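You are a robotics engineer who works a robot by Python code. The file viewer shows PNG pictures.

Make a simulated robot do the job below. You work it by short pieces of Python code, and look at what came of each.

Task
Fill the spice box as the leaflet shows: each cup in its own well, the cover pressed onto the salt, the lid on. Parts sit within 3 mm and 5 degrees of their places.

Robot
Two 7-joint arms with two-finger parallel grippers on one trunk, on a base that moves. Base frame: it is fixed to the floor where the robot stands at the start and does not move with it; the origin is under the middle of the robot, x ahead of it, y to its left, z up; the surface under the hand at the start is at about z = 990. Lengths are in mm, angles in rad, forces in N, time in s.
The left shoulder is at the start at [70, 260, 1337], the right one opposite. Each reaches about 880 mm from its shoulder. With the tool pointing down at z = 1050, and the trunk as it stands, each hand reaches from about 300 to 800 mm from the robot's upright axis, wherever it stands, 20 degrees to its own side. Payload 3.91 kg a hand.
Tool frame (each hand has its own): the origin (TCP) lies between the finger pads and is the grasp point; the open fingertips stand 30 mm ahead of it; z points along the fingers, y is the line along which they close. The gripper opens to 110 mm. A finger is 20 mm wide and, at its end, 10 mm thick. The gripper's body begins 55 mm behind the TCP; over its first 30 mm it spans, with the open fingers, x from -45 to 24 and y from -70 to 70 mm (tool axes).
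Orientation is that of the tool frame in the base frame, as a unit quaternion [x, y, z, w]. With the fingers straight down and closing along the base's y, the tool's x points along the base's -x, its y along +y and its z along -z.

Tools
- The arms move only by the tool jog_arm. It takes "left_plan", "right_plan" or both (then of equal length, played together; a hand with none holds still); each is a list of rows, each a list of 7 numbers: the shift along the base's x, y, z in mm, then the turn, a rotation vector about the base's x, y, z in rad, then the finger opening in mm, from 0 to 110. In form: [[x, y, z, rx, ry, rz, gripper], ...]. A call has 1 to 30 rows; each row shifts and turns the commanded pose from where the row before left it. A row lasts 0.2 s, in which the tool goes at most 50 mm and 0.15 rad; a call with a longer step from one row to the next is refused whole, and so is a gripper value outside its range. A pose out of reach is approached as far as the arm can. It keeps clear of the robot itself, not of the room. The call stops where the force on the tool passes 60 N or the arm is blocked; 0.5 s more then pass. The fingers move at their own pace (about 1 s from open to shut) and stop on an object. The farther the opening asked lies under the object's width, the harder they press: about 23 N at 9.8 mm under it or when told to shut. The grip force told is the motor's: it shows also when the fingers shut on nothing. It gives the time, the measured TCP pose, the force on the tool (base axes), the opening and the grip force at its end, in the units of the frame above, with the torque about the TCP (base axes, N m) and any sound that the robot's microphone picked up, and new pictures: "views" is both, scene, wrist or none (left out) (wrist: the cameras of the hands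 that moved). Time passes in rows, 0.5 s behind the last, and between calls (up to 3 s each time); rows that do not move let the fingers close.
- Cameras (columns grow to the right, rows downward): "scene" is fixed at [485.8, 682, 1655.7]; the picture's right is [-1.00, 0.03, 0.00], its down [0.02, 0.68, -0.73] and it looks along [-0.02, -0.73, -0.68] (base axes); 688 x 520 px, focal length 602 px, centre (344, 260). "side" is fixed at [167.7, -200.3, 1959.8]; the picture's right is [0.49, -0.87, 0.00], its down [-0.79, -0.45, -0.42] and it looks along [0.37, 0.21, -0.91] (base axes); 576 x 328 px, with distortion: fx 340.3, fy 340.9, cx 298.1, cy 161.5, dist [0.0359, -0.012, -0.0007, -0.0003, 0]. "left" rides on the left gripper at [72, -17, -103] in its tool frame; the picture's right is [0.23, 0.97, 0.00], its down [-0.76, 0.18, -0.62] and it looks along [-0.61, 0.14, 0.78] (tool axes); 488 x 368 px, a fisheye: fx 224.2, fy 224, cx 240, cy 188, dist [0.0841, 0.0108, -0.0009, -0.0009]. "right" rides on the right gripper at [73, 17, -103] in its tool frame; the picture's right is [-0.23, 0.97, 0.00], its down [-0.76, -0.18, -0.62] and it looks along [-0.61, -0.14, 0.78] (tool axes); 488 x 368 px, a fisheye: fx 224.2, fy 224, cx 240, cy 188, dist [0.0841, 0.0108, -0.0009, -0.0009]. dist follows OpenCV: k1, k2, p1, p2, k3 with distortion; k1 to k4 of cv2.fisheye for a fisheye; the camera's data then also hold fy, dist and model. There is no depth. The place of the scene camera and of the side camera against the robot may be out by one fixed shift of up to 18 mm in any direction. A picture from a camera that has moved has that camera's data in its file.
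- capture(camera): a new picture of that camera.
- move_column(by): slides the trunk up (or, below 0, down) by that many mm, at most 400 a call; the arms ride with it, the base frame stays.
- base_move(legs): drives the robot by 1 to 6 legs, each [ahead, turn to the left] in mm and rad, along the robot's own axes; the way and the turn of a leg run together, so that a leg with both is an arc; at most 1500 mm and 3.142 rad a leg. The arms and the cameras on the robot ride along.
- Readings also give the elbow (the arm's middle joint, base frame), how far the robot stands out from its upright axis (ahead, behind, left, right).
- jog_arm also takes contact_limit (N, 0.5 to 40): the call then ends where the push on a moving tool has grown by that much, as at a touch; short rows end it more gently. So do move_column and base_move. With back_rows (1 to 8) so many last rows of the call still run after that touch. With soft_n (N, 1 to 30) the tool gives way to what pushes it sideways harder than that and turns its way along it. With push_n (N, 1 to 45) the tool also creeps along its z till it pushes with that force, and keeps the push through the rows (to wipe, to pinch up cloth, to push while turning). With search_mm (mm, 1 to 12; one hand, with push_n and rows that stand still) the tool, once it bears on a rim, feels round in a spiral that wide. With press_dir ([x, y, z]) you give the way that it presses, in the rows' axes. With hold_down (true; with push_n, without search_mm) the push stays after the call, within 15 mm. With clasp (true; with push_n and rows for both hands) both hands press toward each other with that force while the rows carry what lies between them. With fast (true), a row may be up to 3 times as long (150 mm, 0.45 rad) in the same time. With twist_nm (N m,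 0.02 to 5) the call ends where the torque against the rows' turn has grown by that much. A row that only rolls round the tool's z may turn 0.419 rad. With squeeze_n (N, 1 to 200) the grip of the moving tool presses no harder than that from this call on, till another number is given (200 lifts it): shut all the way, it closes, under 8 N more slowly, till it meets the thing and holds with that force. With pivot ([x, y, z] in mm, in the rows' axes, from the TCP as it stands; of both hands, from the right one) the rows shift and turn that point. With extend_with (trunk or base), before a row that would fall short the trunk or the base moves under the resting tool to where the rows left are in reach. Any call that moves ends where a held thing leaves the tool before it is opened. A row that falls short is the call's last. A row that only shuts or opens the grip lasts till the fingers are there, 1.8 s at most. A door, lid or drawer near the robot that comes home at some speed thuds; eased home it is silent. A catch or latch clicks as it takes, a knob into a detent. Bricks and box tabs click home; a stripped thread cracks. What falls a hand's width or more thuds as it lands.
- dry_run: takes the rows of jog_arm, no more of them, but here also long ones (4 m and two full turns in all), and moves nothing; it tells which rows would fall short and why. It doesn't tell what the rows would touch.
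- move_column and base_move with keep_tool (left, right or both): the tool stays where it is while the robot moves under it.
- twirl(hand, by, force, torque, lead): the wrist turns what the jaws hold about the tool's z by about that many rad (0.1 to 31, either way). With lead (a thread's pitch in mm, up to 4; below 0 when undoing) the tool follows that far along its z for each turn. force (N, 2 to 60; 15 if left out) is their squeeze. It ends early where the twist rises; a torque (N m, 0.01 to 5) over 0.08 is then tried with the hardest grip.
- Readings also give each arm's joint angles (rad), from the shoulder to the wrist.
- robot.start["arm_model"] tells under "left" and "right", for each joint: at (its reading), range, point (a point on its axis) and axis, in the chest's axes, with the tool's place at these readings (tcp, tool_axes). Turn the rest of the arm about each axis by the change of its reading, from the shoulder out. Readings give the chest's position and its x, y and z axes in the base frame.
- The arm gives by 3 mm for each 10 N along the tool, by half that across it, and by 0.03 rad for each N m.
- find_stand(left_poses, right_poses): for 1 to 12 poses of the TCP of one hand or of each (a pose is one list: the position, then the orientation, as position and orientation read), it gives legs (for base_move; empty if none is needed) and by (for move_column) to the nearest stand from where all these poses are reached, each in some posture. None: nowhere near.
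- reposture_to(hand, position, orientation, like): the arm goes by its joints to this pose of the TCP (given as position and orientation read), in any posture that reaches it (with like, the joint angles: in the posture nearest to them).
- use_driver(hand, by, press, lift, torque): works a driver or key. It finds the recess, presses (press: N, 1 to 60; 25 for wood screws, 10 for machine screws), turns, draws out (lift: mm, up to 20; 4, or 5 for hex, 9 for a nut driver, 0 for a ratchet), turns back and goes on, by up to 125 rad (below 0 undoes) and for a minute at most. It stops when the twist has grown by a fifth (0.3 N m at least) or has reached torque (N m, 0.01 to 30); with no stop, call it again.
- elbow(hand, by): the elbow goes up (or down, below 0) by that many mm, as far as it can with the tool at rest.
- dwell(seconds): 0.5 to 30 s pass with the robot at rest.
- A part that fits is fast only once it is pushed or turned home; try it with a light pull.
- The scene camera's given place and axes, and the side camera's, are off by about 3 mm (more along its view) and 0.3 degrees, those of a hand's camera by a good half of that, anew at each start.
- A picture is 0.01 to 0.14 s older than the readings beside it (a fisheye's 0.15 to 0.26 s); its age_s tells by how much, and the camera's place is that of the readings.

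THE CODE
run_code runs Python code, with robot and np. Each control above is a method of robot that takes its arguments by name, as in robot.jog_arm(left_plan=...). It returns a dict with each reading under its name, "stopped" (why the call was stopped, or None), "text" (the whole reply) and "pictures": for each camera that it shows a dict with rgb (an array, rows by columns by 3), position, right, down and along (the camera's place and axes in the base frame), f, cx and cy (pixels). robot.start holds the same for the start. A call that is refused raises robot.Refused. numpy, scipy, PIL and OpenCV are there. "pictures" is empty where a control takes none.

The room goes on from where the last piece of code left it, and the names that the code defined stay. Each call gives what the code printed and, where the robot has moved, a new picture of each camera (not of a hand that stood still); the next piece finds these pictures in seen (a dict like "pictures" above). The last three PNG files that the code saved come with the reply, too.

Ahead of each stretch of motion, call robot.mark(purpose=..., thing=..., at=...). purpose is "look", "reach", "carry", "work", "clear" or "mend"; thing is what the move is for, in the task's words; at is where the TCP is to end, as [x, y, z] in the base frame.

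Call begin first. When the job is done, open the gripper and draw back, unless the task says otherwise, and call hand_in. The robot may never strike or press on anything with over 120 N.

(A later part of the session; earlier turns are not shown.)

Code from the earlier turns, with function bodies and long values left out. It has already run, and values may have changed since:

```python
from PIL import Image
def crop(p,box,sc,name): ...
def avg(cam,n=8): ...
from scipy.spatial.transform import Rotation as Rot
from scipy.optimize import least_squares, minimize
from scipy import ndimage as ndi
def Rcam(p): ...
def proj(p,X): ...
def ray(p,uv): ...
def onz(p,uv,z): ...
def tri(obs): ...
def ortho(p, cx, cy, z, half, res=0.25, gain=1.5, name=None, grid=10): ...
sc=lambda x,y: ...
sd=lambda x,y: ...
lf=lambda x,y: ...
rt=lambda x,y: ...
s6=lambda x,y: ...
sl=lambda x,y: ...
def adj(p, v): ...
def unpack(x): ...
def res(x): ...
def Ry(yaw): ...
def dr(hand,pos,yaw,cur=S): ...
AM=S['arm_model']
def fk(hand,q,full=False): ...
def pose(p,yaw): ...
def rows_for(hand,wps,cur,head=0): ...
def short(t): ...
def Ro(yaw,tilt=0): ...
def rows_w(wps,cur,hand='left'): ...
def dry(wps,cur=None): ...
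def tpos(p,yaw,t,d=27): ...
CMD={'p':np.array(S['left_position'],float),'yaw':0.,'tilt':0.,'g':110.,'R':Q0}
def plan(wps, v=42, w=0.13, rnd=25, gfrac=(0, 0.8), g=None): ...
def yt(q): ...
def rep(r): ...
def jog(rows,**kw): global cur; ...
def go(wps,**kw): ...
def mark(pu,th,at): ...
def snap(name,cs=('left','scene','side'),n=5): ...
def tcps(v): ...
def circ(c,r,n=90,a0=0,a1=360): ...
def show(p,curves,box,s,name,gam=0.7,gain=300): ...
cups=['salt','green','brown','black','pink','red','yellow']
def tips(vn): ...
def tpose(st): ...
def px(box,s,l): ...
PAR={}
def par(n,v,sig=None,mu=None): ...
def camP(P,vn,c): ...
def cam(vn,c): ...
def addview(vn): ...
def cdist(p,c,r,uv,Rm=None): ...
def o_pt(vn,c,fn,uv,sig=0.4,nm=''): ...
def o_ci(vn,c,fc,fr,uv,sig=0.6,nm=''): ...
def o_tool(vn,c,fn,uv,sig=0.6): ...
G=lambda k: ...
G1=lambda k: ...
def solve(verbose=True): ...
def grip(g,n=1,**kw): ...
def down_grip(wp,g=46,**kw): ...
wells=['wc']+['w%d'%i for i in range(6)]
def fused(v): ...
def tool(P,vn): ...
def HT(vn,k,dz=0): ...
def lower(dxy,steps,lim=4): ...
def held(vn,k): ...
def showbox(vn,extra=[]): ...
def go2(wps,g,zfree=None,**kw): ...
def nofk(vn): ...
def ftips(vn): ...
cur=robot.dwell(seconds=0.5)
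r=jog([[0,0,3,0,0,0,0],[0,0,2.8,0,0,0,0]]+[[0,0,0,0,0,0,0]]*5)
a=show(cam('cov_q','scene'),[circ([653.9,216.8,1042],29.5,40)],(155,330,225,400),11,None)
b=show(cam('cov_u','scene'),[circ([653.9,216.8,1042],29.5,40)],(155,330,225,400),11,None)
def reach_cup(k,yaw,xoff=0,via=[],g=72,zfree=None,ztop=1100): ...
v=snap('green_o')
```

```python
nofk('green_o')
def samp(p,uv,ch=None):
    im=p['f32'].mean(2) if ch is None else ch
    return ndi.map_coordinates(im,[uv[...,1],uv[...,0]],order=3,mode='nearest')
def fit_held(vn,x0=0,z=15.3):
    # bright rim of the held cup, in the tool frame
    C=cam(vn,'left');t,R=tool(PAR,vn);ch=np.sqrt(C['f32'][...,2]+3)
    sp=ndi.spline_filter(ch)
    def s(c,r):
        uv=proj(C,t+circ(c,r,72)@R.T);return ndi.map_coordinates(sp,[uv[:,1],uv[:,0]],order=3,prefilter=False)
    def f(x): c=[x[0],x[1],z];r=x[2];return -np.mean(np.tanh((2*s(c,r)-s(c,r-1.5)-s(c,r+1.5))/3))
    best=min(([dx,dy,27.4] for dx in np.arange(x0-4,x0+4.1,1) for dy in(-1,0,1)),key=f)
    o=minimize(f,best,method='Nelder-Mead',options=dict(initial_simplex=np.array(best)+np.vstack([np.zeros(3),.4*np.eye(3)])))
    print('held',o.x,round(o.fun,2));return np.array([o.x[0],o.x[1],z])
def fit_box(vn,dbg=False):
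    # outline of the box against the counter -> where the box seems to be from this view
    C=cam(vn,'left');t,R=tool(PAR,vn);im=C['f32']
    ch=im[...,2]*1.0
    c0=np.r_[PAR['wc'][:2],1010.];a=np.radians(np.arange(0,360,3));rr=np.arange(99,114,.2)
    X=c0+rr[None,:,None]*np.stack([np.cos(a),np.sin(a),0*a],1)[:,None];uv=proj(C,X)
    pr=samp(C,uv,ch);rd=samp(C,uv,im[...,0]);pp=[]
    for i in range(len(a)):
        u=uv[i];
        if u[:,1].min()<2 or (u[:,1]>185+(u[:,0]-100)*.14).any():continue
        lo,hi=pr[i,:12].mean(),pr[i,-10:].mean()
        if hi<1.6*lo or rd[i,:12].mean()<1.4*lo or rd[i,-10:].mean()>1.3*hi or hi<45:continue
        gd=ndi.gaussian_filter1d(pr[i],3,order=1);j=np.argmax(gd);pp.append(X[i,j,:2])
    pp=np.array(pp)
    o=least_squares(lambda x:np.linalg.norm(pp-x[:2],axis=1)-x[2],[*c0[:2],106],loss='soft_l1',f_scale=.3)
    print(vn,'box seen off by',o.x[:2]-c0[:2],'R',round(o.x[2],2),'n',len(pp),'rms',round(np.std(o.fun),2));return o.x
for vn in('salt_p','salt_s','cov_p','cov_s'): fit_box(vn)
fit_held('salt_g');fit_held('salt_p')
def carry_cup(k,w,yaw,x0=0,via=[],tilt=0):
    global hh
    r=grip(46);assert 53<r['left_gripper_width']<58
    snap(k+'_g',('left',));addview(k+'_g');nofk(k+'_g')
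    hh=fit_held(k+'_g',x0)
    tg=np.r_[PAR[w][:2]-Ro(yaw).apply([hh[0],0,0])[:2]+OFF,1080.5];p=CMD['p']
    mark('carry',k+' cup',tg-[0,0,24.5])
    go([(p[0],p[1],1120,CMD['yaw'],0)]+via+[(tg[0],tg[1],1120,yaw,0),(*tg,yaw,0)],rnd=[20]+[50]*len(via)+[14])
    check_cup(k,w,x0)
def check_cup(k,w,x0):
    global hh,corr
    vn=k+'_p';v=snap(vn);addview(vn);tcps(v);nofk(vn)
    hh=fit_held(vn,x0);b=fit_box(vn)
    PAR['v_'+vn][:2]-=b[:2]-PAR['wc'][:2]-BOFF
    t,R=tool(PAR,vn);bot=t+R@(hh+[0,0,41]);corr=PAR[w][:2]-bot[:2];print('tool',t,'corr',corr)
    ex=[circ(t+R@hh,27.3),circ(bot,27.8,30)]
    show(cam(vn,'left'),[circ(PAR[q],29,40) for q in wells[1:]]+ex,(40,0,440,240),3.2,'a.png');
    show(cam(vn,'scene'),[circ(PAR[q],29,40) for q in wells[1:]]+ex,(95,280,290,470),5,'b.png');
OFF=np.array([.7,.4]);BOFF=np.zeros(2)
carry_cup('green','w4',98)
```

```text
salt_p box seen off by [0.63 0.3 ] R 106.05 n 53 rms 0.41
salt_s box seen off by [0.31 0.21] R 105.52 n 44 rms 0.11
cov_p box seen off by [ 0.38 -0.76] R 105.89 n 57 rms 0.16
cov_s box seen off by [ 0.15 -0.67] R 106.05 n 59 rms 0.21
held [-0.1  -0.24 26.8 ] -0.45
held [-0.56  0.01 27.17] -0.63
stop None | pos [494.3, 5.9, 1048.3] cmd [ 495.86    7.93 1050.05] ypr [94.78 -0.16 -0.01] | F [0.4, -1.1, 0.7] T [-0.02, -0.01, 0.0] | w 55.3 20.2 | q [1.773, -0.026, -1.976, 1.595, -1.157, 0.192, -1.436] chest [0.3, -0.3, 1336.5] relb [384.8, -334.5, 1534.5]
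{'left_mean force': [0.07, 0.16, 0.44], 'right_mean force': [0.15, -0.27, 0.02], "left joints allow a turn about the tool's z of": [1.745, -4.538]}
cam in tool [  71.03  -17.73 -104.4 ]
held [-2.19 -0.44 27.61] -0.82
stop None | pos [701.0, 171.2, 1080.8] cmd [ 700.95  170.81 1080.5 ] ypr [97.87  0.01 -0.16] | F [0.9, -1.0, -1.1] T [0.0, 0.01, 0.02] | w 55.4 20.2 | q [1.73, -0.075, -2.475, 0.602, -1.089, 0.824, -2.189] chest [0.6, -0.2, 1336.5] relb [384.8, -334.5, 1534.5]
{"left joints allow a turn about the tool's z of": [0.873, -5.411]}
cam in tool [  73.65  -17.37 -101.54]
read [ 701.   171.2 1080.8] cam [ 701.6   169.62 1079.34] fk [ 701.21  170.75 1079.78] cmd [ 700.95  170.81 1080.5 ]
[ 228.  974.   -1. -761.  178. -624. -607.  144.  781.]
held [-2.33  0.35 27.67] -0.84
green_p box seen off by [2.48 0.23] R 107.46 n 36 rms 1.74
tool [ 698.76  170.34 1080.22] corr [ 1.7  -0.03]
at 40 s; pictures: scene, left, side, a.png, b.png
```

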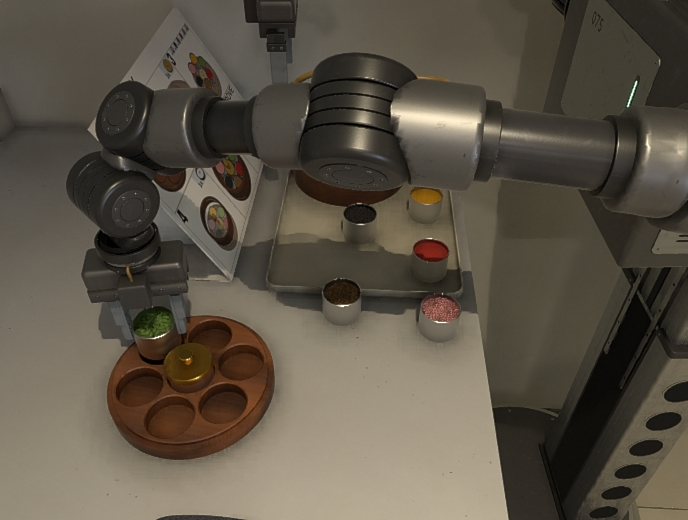

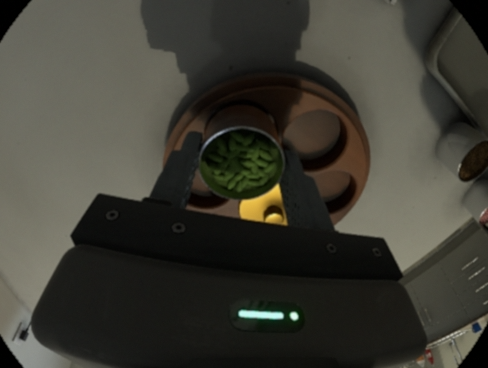

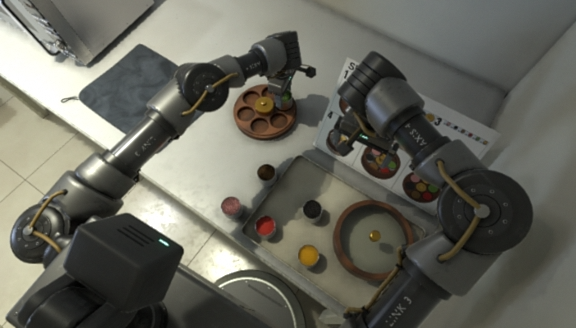

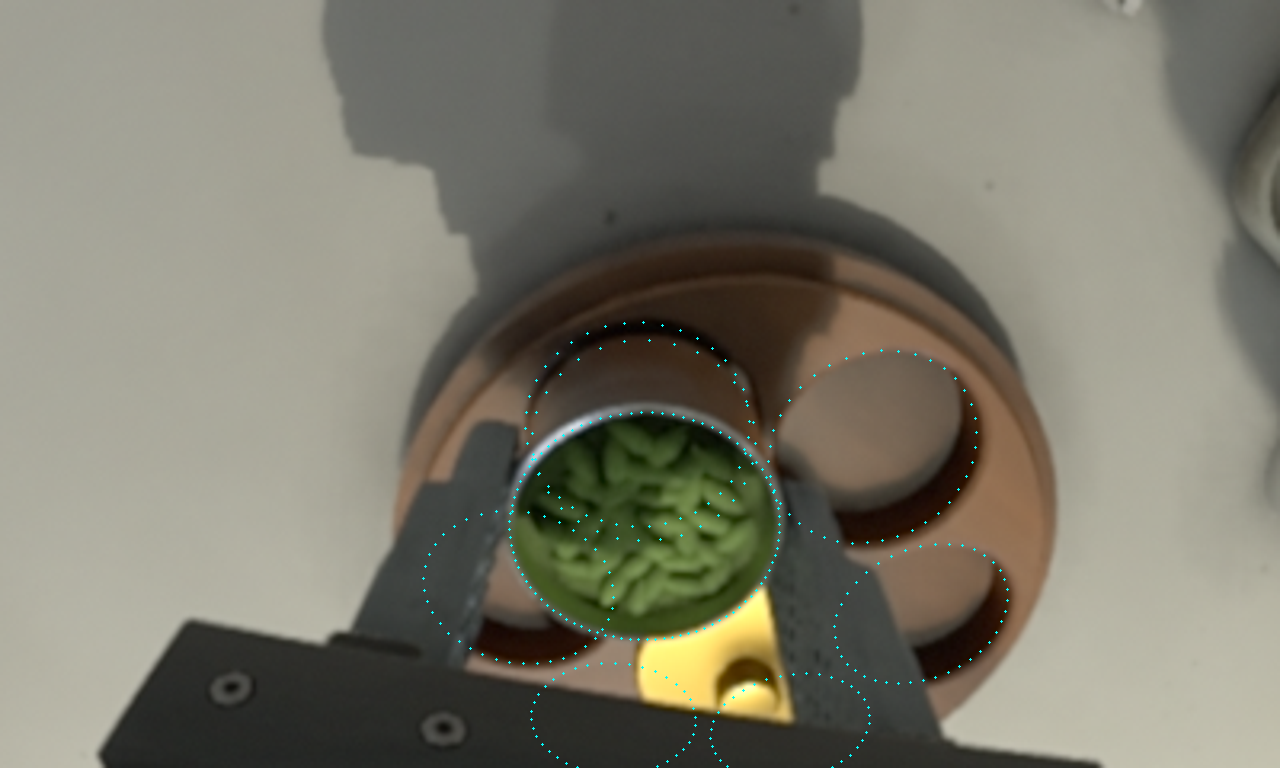

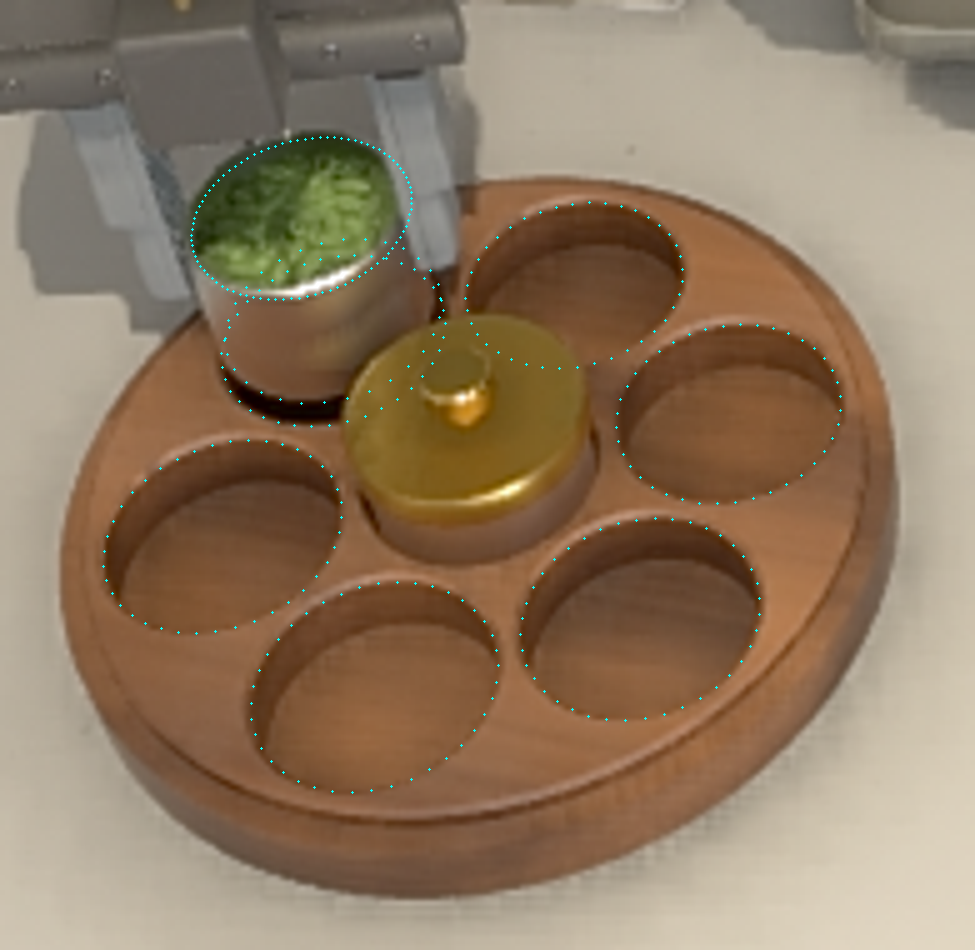

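```python
STEPS=[2,2.5,2.5,3,4,4,3,2,1.5,1.5,1.5,1.5,1.2]
def seat(k,dxy):
    xy=CMD['p'][:2]+dxy
    r=lower(dxy,STEPS,3.5)
    v=snap(k+'_s');addview(k+'_s');nofk(k+'_s')
    z=v['tp'][0][2];print('z',z);CMD['p']=np.r_[xy,z if r['stopped'] else CMD['p'][2]]
    t,R=tool(PAR,k+'_s')
    show(cam(k+'_s','scene'),[circ(PAR[q],29,40) for q in wells[1:]]+[circ(t+R@hh,27.3)],(95,280,290,470),5,'c.png');
    return z
seat('green',np.array([.6,.6]))
```

```text
stop stopped in row 5 (left hand): the force on the tool changed by as much as was asked; the commanded pose now lies on the row's line, as far along as the tool got | pos [701.7, 170.8, 1072.1] cmd [ 701.55  171.41 1050.3 ] ypr [97.87  0.01 -0.16] | F [0.8, 0.1, -0.8] T [0.01, -0.02, -0.03] | w 55.4 20.9 | q [1.714, -0.079, -2.487, 0.59, -1.072, 0.827, -2.182] chest [0.3, -0.1, 1336.5] relb [384.8, -334.5, 1534.5]
{"left joints allow a turn about the tool's z of": [0.873, -5.411], 'stopped in row 5 (left hand)': "the force on the tool changed by as much as was asked; the commanded pose now lies on the row's line, as far along as the tool got"}
cam in tool [  71.84  -16.71 -101.44]
z 1071.4753921095175
at 41 s; pictures: scene, left, side, c.png
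```

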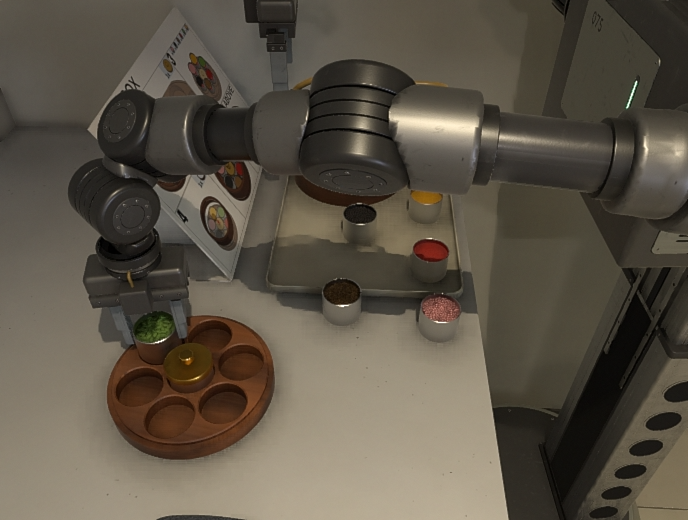

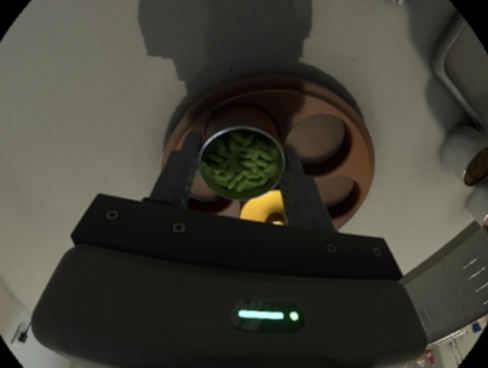

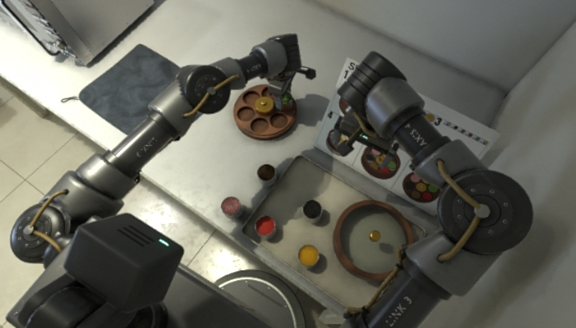

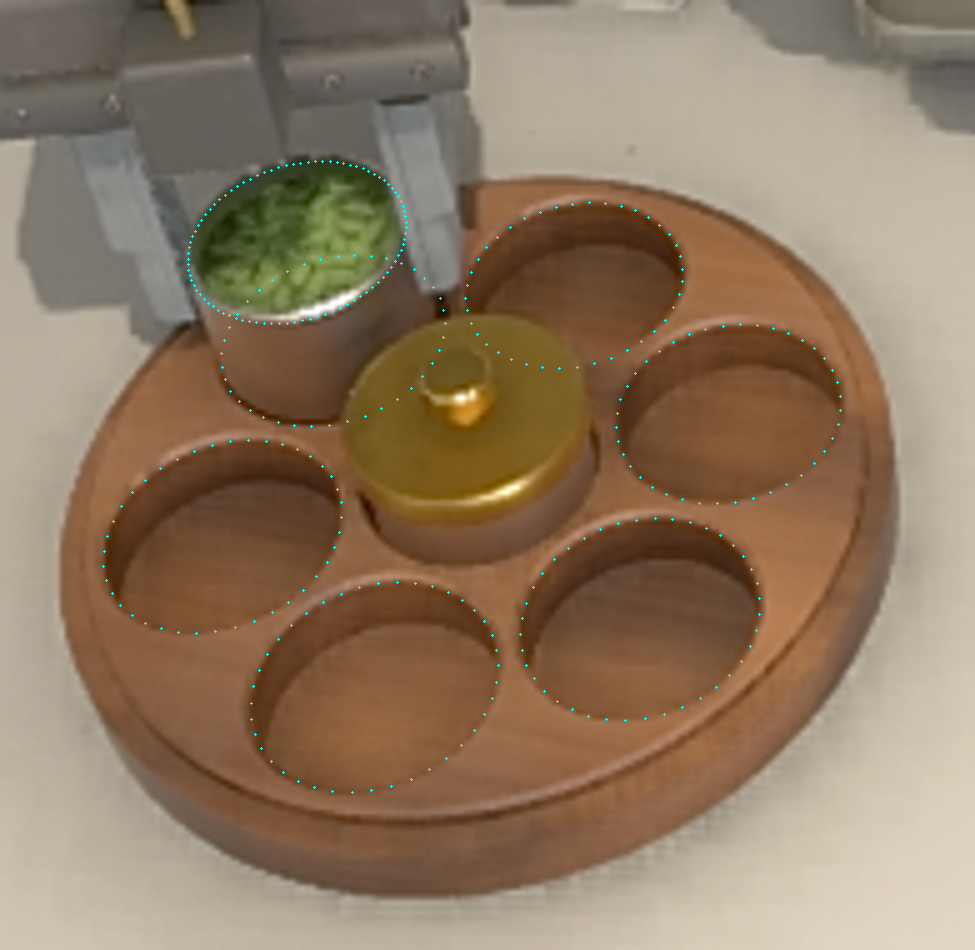

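```python
vn='green_s';t,R=tool(PAR,vn);print(t,t+R@(hh+[0,0,41]),PAR['w4'])
show(cam(vn,'left'),[circ(PAR[q],29,30) for q in wells[1:]],(160,60,385,225),6.5,'a.png',gam=.55,gain=380);
show(cam('green_p','left'),[],(160,60,385,225),6.5,'c.png',gam=.55,gain=380);
a=show(cam('green_p','scene'),[],(125,300,195,372),11,None)
b=show(cam(vn,'scene'),[circ(PAR['w4'],29,24)],(125,300,195,372),11,None)
Image.fromarray(np.hstack([a,b])).save('b.png')
```

```text
[ 701.58  170.85 1071.48] [ 701.07  173.12 1015.17] [ 699.95  172.58 1015.76]
at 41 s; pictures: a.png, c.png, b.png
```

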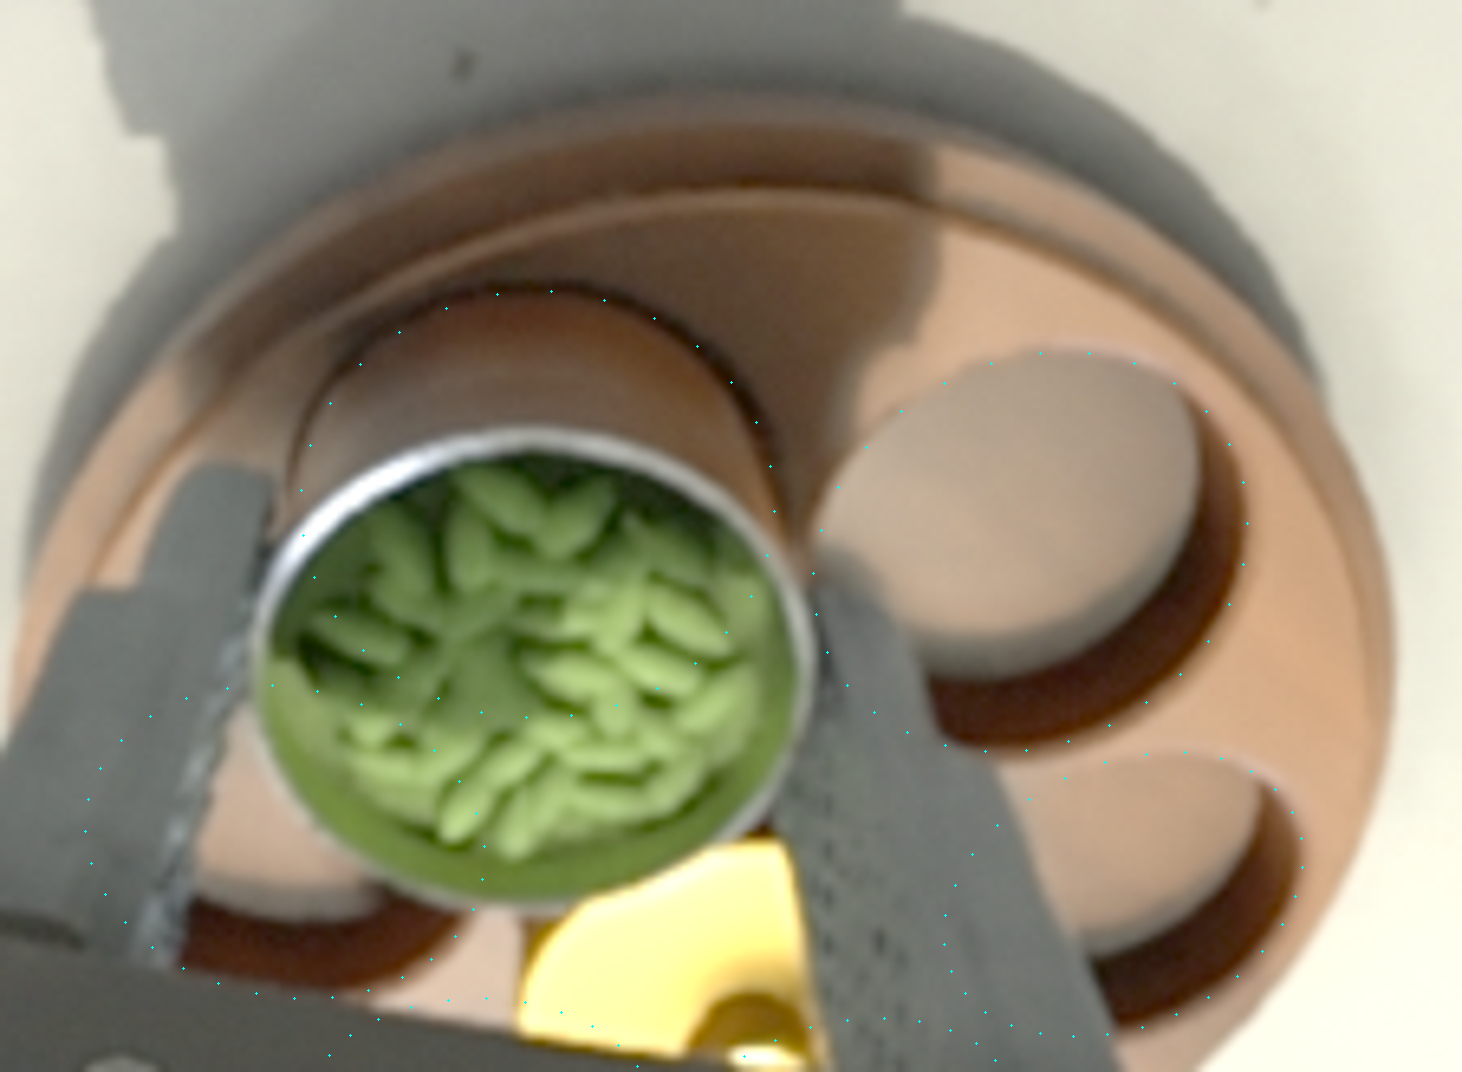

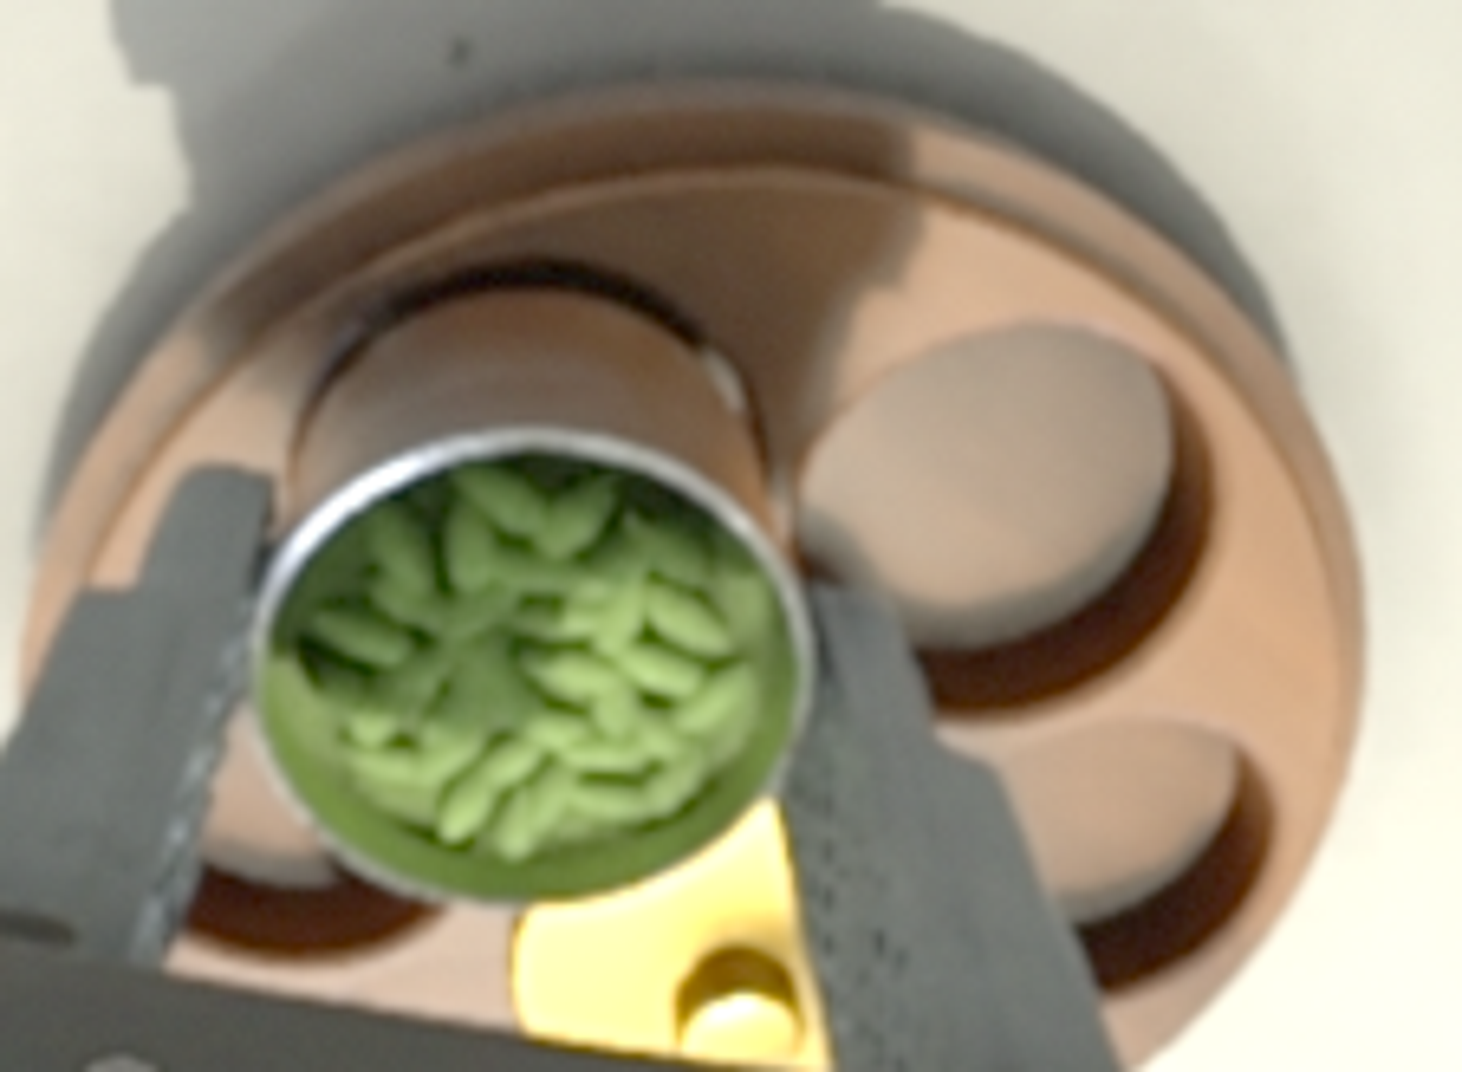

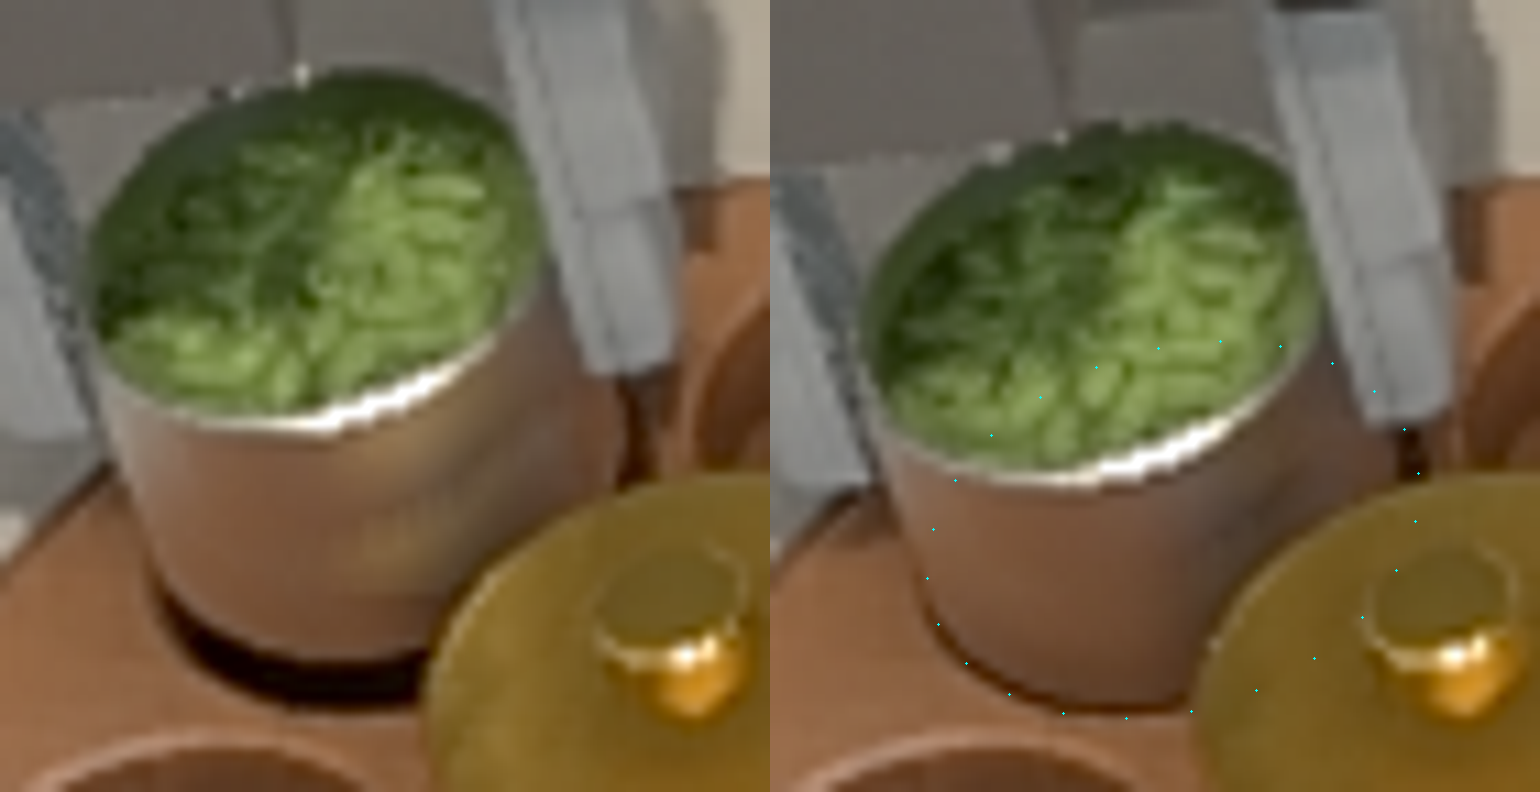

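```python
S0=list(STEPS);STEPS=[0,.8,1.5,2.5,3,3,2.5,1.5,1.5,1.5,1.5,1.5,1]
mark('carry','green cup',(700.5,171.2,1056))
seat('green',np.array([-1.0,-.2]));STEPS=S0
```

```text
stop stopped in row 12 (left hand): the force on the tool changed by as much as was asked; the commanded pose now lies on the row's line, as far along as the tool got | pos [700.2, 170.7, 1055.2] cmd [ 700.55  171.21 1049.68] ypr [97.87  0.01 -0.16] | F [0.2, 0.2, 0.3] T [0.01, 0.02, -0.02] | w 55.4 20.3 | q [1.688, -0.075, -2.48, 0.592, -1.054, 0.801, -2.171] chest [0.3, -0.2, 1336.5] relb [384.8, -334.5, 1534.5]
{"left joints allow a turn about the tool's z of": [0.873, -5.411], 'stopped in row 12 (left hand)': "the force on the tool changed by as much as was asked; the commanded pose now lies on the row's line, as far along as the tool got"}
cam in tool [  72.38  -16.95 -103.34]
z 1055.3353921095177
at 44 s; pictures: scene, left, side, c.png
```

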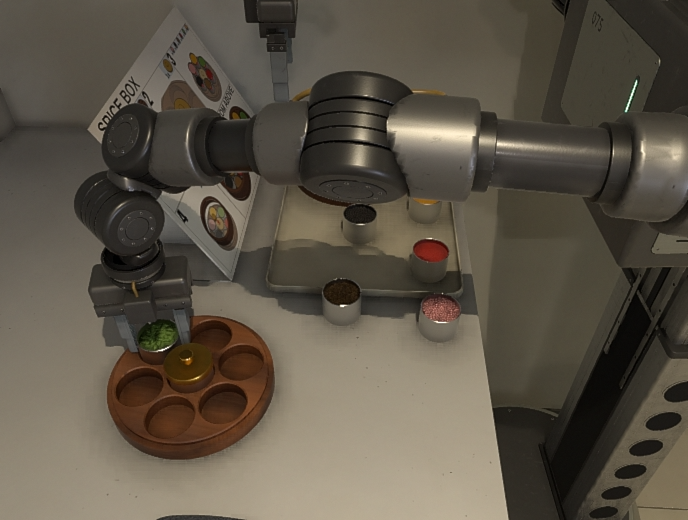

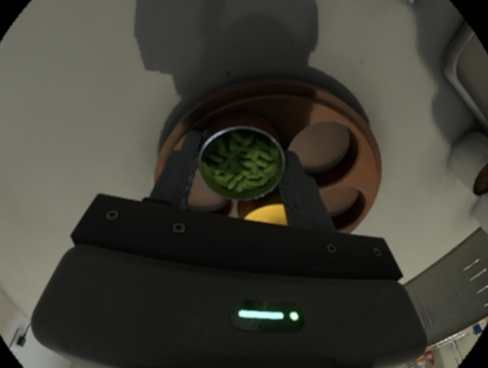

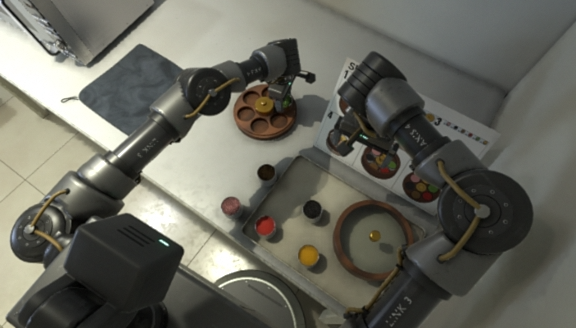

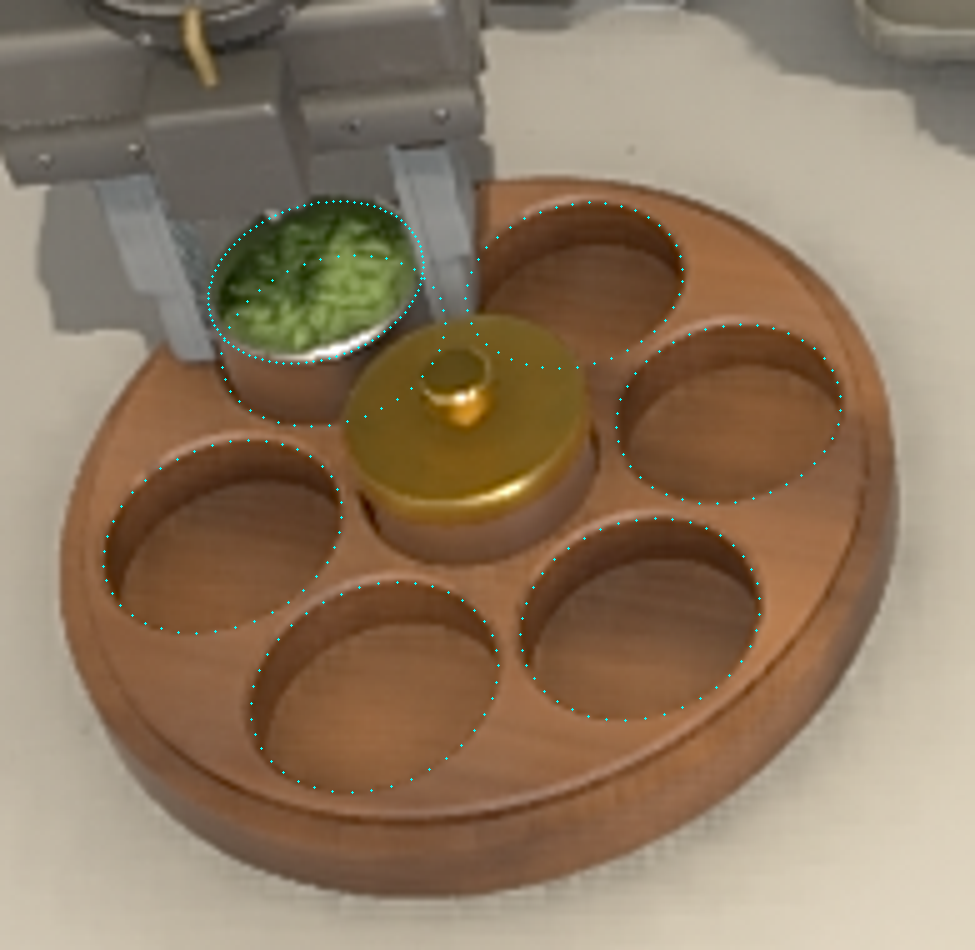

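```python
y_=PAR['yellow'];w3=PAR['w3']
t=dry([(700.5,171.2,1102,98,0),(400,0,1100,78,0),(y_[0],y_[1],1095,70,0),(y_[0],y_[1],1050,70,0),(y_[0],y_[1],1112,70,0),(400,0,1118,68,0),(w3[0],w3[1],1118,62,0),(w3[0],w3[1],1052,62,0)],cur);print(t)
assert t.startswith('every')
mark('clear','green cup',CMD['p'])
grip(64)
reach_cup('yellow',70,via=[(410,0,1100,78,0)],zfree=1078)
v=snap('yellow_o');addview('yellow_o');tcps(v);nofk('yellow_o')
show(cam('yellow_o','left'),[circ(PAR[k],27.2) for k in cups[2:]],(100,0,420,240),3,'a.png');fit_held('yellow_o')
```

```text
: row 7, 8 (row 7: joint 3 at its end; short by 8.0 mm and 0.0 rad; another posture of the arm reaches the last pose)
Traceback (most recent call last):
  File "code33", line 4, in <module>
    assert t.startswith('every')
           ~~~~~~~~~~~~^^^^^^^^^
AssertionError
at 44 s; pictures: scene, side
```

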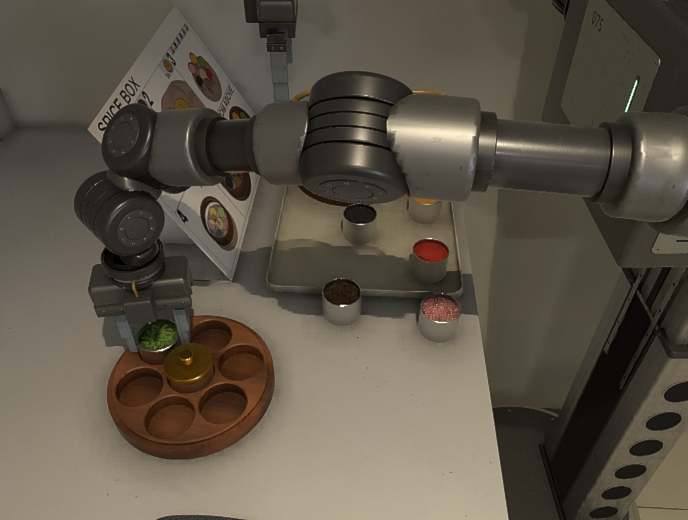

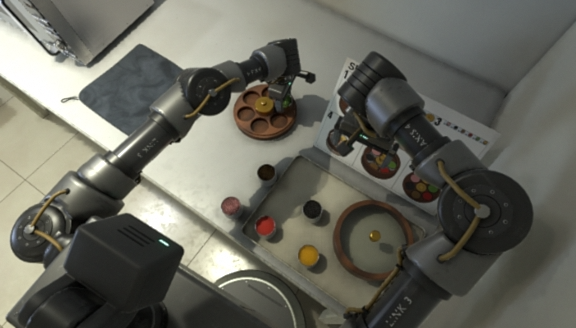

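```python
RG=np.array(AM['left']['range'])
def ik(p,R,q0,fix=None,chest=(0.3,-0.2,1336.5)):
    def f(q):
        pp,Rr=fk('left',q);e=np.r_[pp+chest-p,200*Rot.from_matrix(Rr@R.as_matrix().T).as_rotvec()]
        return np.r_[e,200*(q[fix[0]]-fix[1])] if fix else e
    o=least_squares(f,np.clip(q0,RG[:,0]+1e-3,RG[:,1]-1e-3),bounds=RG.T);return o.x,np.linalg.norm(o.fun)
for z in (1110,1054):
    q=np.array(cur['left_joint angles'])
    for q3 in(-2.55,-2.4,-2.2,-2.0,-1.8,-1.6):
        q,e=ik(np.array([715.3,234.7,z]),Ro(60),q,(2,q3));print(z,q,round(e,1))
base=[(700.5,171.2,1102,98,0),(400,0,1100,78,0),(y_[0],y_[1],1095,70,0),(y_[0],y_[1],1050,70,0),(y_[0],y_[1],1108,70,0),(400,0,1112,68,0)]
for via in ([],[(620,300,1112,64,0)],[(660,330,1112,64,0)],[(600,215,1118,64,0)]):
    for yw in (50,56,62,68):
        print(via,yw,dry(base+via+[(w3[0],w3[1],1110,yw,0),(w3[0],w3[1],1052,yw,0)],cur))
```

```text
1110 [ 1.75 -0.01 -2.55  0.52 -1.12  0.92 -3.  ] 3.0
1110 [ 1.77  0.04 -2.41  0.61 -1.16  0.77 -3.  ] 9.0
1110 [ 1.78  0.12 -2.22  0.7  -1.23  0.57 -3.  ] 17.8
1110 [ 1.75  0.18 -2.03  0.77 -1.3   0.38 -3.  ] 26.4
1110 [ 1.71  0.23 -1.83  0.82 -1.39  0.2  -3.  ] 34.3
1110 [ 1.66  0.27 -1.64  0.85 -1.47  0.02 -3.  ] 41.4
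1054 [ 1.64 -0.02 -2.55  0.45 -1.07  0.89 -2.98] 2.2
1054 [ 1.66  0.03 -2.41  0.54 -1.11  0.74 -3.  ] 7.7
1054 [ 1.67  0.11 -2.22  0.65 -1.17  0.53 -3.  ] 16.4
1054 [ 1.66  0.18 -2.03  0.74 -1.24  0.34 -3.  ] 25.5
1054 [ 1.62  0.23 -1.84  0.8  -1.31  0.15 -3.  ] 34.4
1054 [ 1.57  0.27 -1.64  0.84 -1.4  -0.03 -3.  ] 42.4
[] 50 : row 7, 8 (row 7: joint 3, 7 at its end; short by 12.0 mm and 0.017 rad; another posture of the arm reaches the last pose)
[] 56 : row 7, 8 (row 7: joint 3, 7 at its end; short by 7.0 mm and 0.0 rad; another posture of the arm reaches the last pose)
[] 62 : row 7, 8 (row 7: joint 3, 7 at its end; short by 7.0 mm and 0.0 rad; another posture of the arm reaches the last pose)
[] 68 : row 7, 8 (row 7: joint 3 at its end; short by 7.0 mm and 0.0 rad; another posture of the arm reaches the last pose)
[(620, 300, 1112, 64, 0)] 50 : row 8, 9 (row 8: joint 3, 7 at its end; short by 11.0 mm and 0.017 rad; another posture of the arm reaches the last pose)
[(620, 300, 1112, 64, 0)] 56 : row 8, 9 (row 8: joint 3, 7 at its end; short by 7.0 mm and 0.0 rad; another posture of the arm reaches the last pose)
[(620, 300, 1112, 64, 0)] 62 : row 8, 9 (row 8: joint 3, 7 at its end; short by 6.0 mm and 0.0 rad; another posture of the arm reaches the last pose)
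[(620, 300, 1112, 64, 0)] 68 : row 8, 9 (row 8: joint 3 at its end; short by 5.0 mm and 0.0 rad; another posture of the arm reaches the last pose)
[(660, 330, 1112, 64, 0)] 50 : row 8, 9 (row 8: joint 3, 7 at its end; short by 18.0 mm and 0.035 rad; another posture of the arm reaches the last pose)
[(660, 330, 1112, 64, 0)] 56 : row 8, 9 (row 8: joint 3, 7 at its end; short by 9.0 mm and 0.017 rad; another posture of the arm reaches the last pose)
[(660, 330, 1112, 64, 0)] 62 : row 8, 9 (row 8: joint 3 at its end; short by 9.0 mm and 0.0 rad; another posture of the arm reaches the last pose)
[(660, 330, 1112, 64, 0)] 68 : row 8, 9 (row 8: joint 3 at its end; short by 9.0 mm and 0.0 rad; another posture of the arm reaches the last pose)
[(600, 215, 1118, 64, 0)] 50 : row 8, 9 (row 8: joint 3, 7 at its end; short by 10.0 mm and 0.017 rad; another posture of the arm reaches the last pose)
[(600, 215, 1118, 64, 0)] 56 : row 8, 9 (row 8: joint 3, 7 at its end; short by 6.0 mm and 0.0 rad; another posture of the arm reaches the last pose)
[(600, 215, 1118, 64, 0)] 62 : row 8, 9 (row 8: joint 3, 7 at its end; short by 6.0 mm and 0.0 rad; another posture of the arm reaches the last pose)
[(600, 215, 1118, 64, 0)] 68 : row 8, 9 (row 8: joint 3 at its end; short by 6.0 mm and 0.0 rad; another posture of the arm reaches the last pose)
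at 44 s; pictures: scene, side
```

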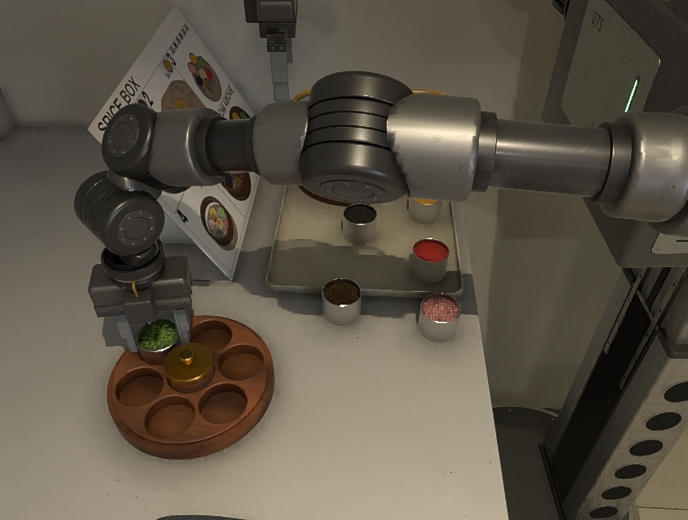

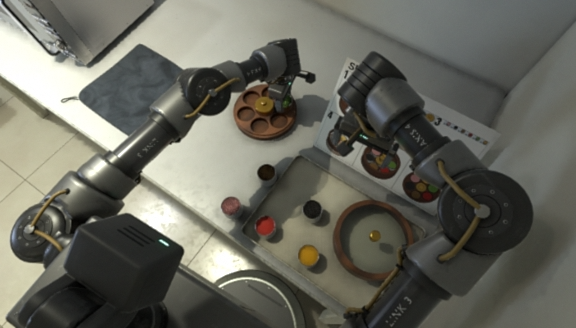

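```python
TL=0
def lev(R): return R@Rot.from_euler('y',-TL,degrees=True).as_matrix()
def fit_held(vn,x0=0,z=14.8):
    C=cam(vn,'left');t,R=tool(PAR,vn);R=lev(R);ch=np.sqrt(C['f32'][...,2]+3)
    sp=ndi.spline_filter(ch)
    def s(c,r):
        uv=proj(C,t+circ(c,r,72)@R.T);return ndi.map_coordinates(sp,[uv[:,1],uv[:,0]],order=3,prefilter=False)
    def f(x): c=[x[0],x[1],z];r=x[2];return -np.mean(np.tanh((2*s(c,r)-s(c,r-1.5)-s(c,r+1.5))/3))
    best=min(([dx,dy,27.4] for dx in np.arange(x0-4,x0+4.1,1) for dy in(-2,-1,0,1,2)),key=f)
    o=minimize(f,best,method='Nelder-Mead',options=dict(initial_simplex=np.array(best)+np.vstack([np.zeros(3),.4*np.eye(3)])))
    print('held',o.x,round(o.fun,2));return np.array([o.x[0],o.x[1],z])
for vn,cm,w,yw in(('salt_s',(654.3,216.4),'wc',72),('green_s',(700.55,171.2),'w4',98)):
    h=fit_held(vn);print('OFF',np.array(cm)+Ro(yw).apply([h[0],0,0])[:2]-PAR[w][:2])
def reach_cup(k,yaw,xoff=0,via=[],g=72,zfree=1078,ztop=1100):
    c=PAR[k];d=-np.array([np.cos(np.radians(yaw)),np.sin(np.radians(yaw)),0])
    tg=c-xoff*d+[0.8,0.8,15.3]
    p=CMD['p']
    wp=[(p[0],p[1],ztop,CMD['yaw'],CMD['tilt'])]+via+[(tg[0],tg[1],ztop-5,yaw,TL),(*tg,yaw,TL)]
    mark('reach',k+' cup',tg)
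    go2(wp,g,zfree=zfree,rnd=[15]+[50]*len(via)+[18])
    vn=k+'_o';v=snap(vn);addview(vn);tcps(v);nofk(vn);fit_held(vn,xoff)
t=dry([(700.5,171.2,1102,98,0),(400,0,1100,105,6),(y_[0],y_[1],1095,110,8),(y_[0],y_[1],1050,110,8),(y_[0],y_[1],1115,110,8),(400,30,1118,145,8),(w3[0],w3[1],1120,214,8),(w3[0],w3[1],1052,214,8),(w3[0],w3[1],1100,214,8),(322,122,1100,110,0),(322,122,1045,110,0),(322,122,1120,110,0),(669,279,1120,102,0),(669,279,1052,102,0)],cur);print(t)
assert t.startswith('every')
mark('clear','green cup',CMD['p'])
grip(64)
TL=8
reach_cup('yellow',110,3,via=[(410,0,1100,105,6)])
```

```text
held [ 0.38 -0.09 26.9 ] -0.58
OFF [ 0.35 -0.84]
held [-1.82  0.08 27.51] -0.8
OFF [0.35 0.43]
every row is in reach
stop None | pos [700.4, 170.7, 1054.8] cmd [ 700.55  171.21 1055.34] ypr [97.87  0.    0.  ] | F [-0.7, 0.0, 0.5] T [0.01, -0.03, -0.01] | w 64.3 0.1 | q [1.686, -0.077, -2.482, 0.588, -1.052, 0.803, -2.169] chest [0.5, -0.1, 1336.5] relb [384.8, -334.5, 1534.5]
{'left_mean force': [0.05, -0.09, 0.44], 'right_mean force': [0.31, 0.54, -0.01], "left joints allow a turn about the tool's z of": [0.873, -5.411]}
stop None | pos [309.0, -131.1, 1050.9] cmd [ 309.65 -131.08 1050.06] ypr [110.17   7.89   0.09] | F [-0.4, 0.0, -0.5] T [-0.04, -0.01, -0.03] | w 72.5 0.0 | q [1.716, -0.363, -1.78, 1.876, -1.208, -0.065, -0.557] chest [0.1, -0.4, 1336.5] relb [384.8, -334.5, 1534.5]
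{"left joints allow a turn about the tool's z of": [2.443, -3.491]}
cam in tool [  71.66  -16.79 -103.06]
read [ 309.  -131.1 1050.9] cam [ 308.68 -130.84 1050.91] fk [ 309.31 -131.36 1050.13] cmd [ 309.65 -131.08 1050.06]
[ 228.  974.    1. -762.  179. -623. -606.  142.  782.]
held [ 3.94  0.16 27.24] -0.84
at 49 s; pictures: scene, left, side
```

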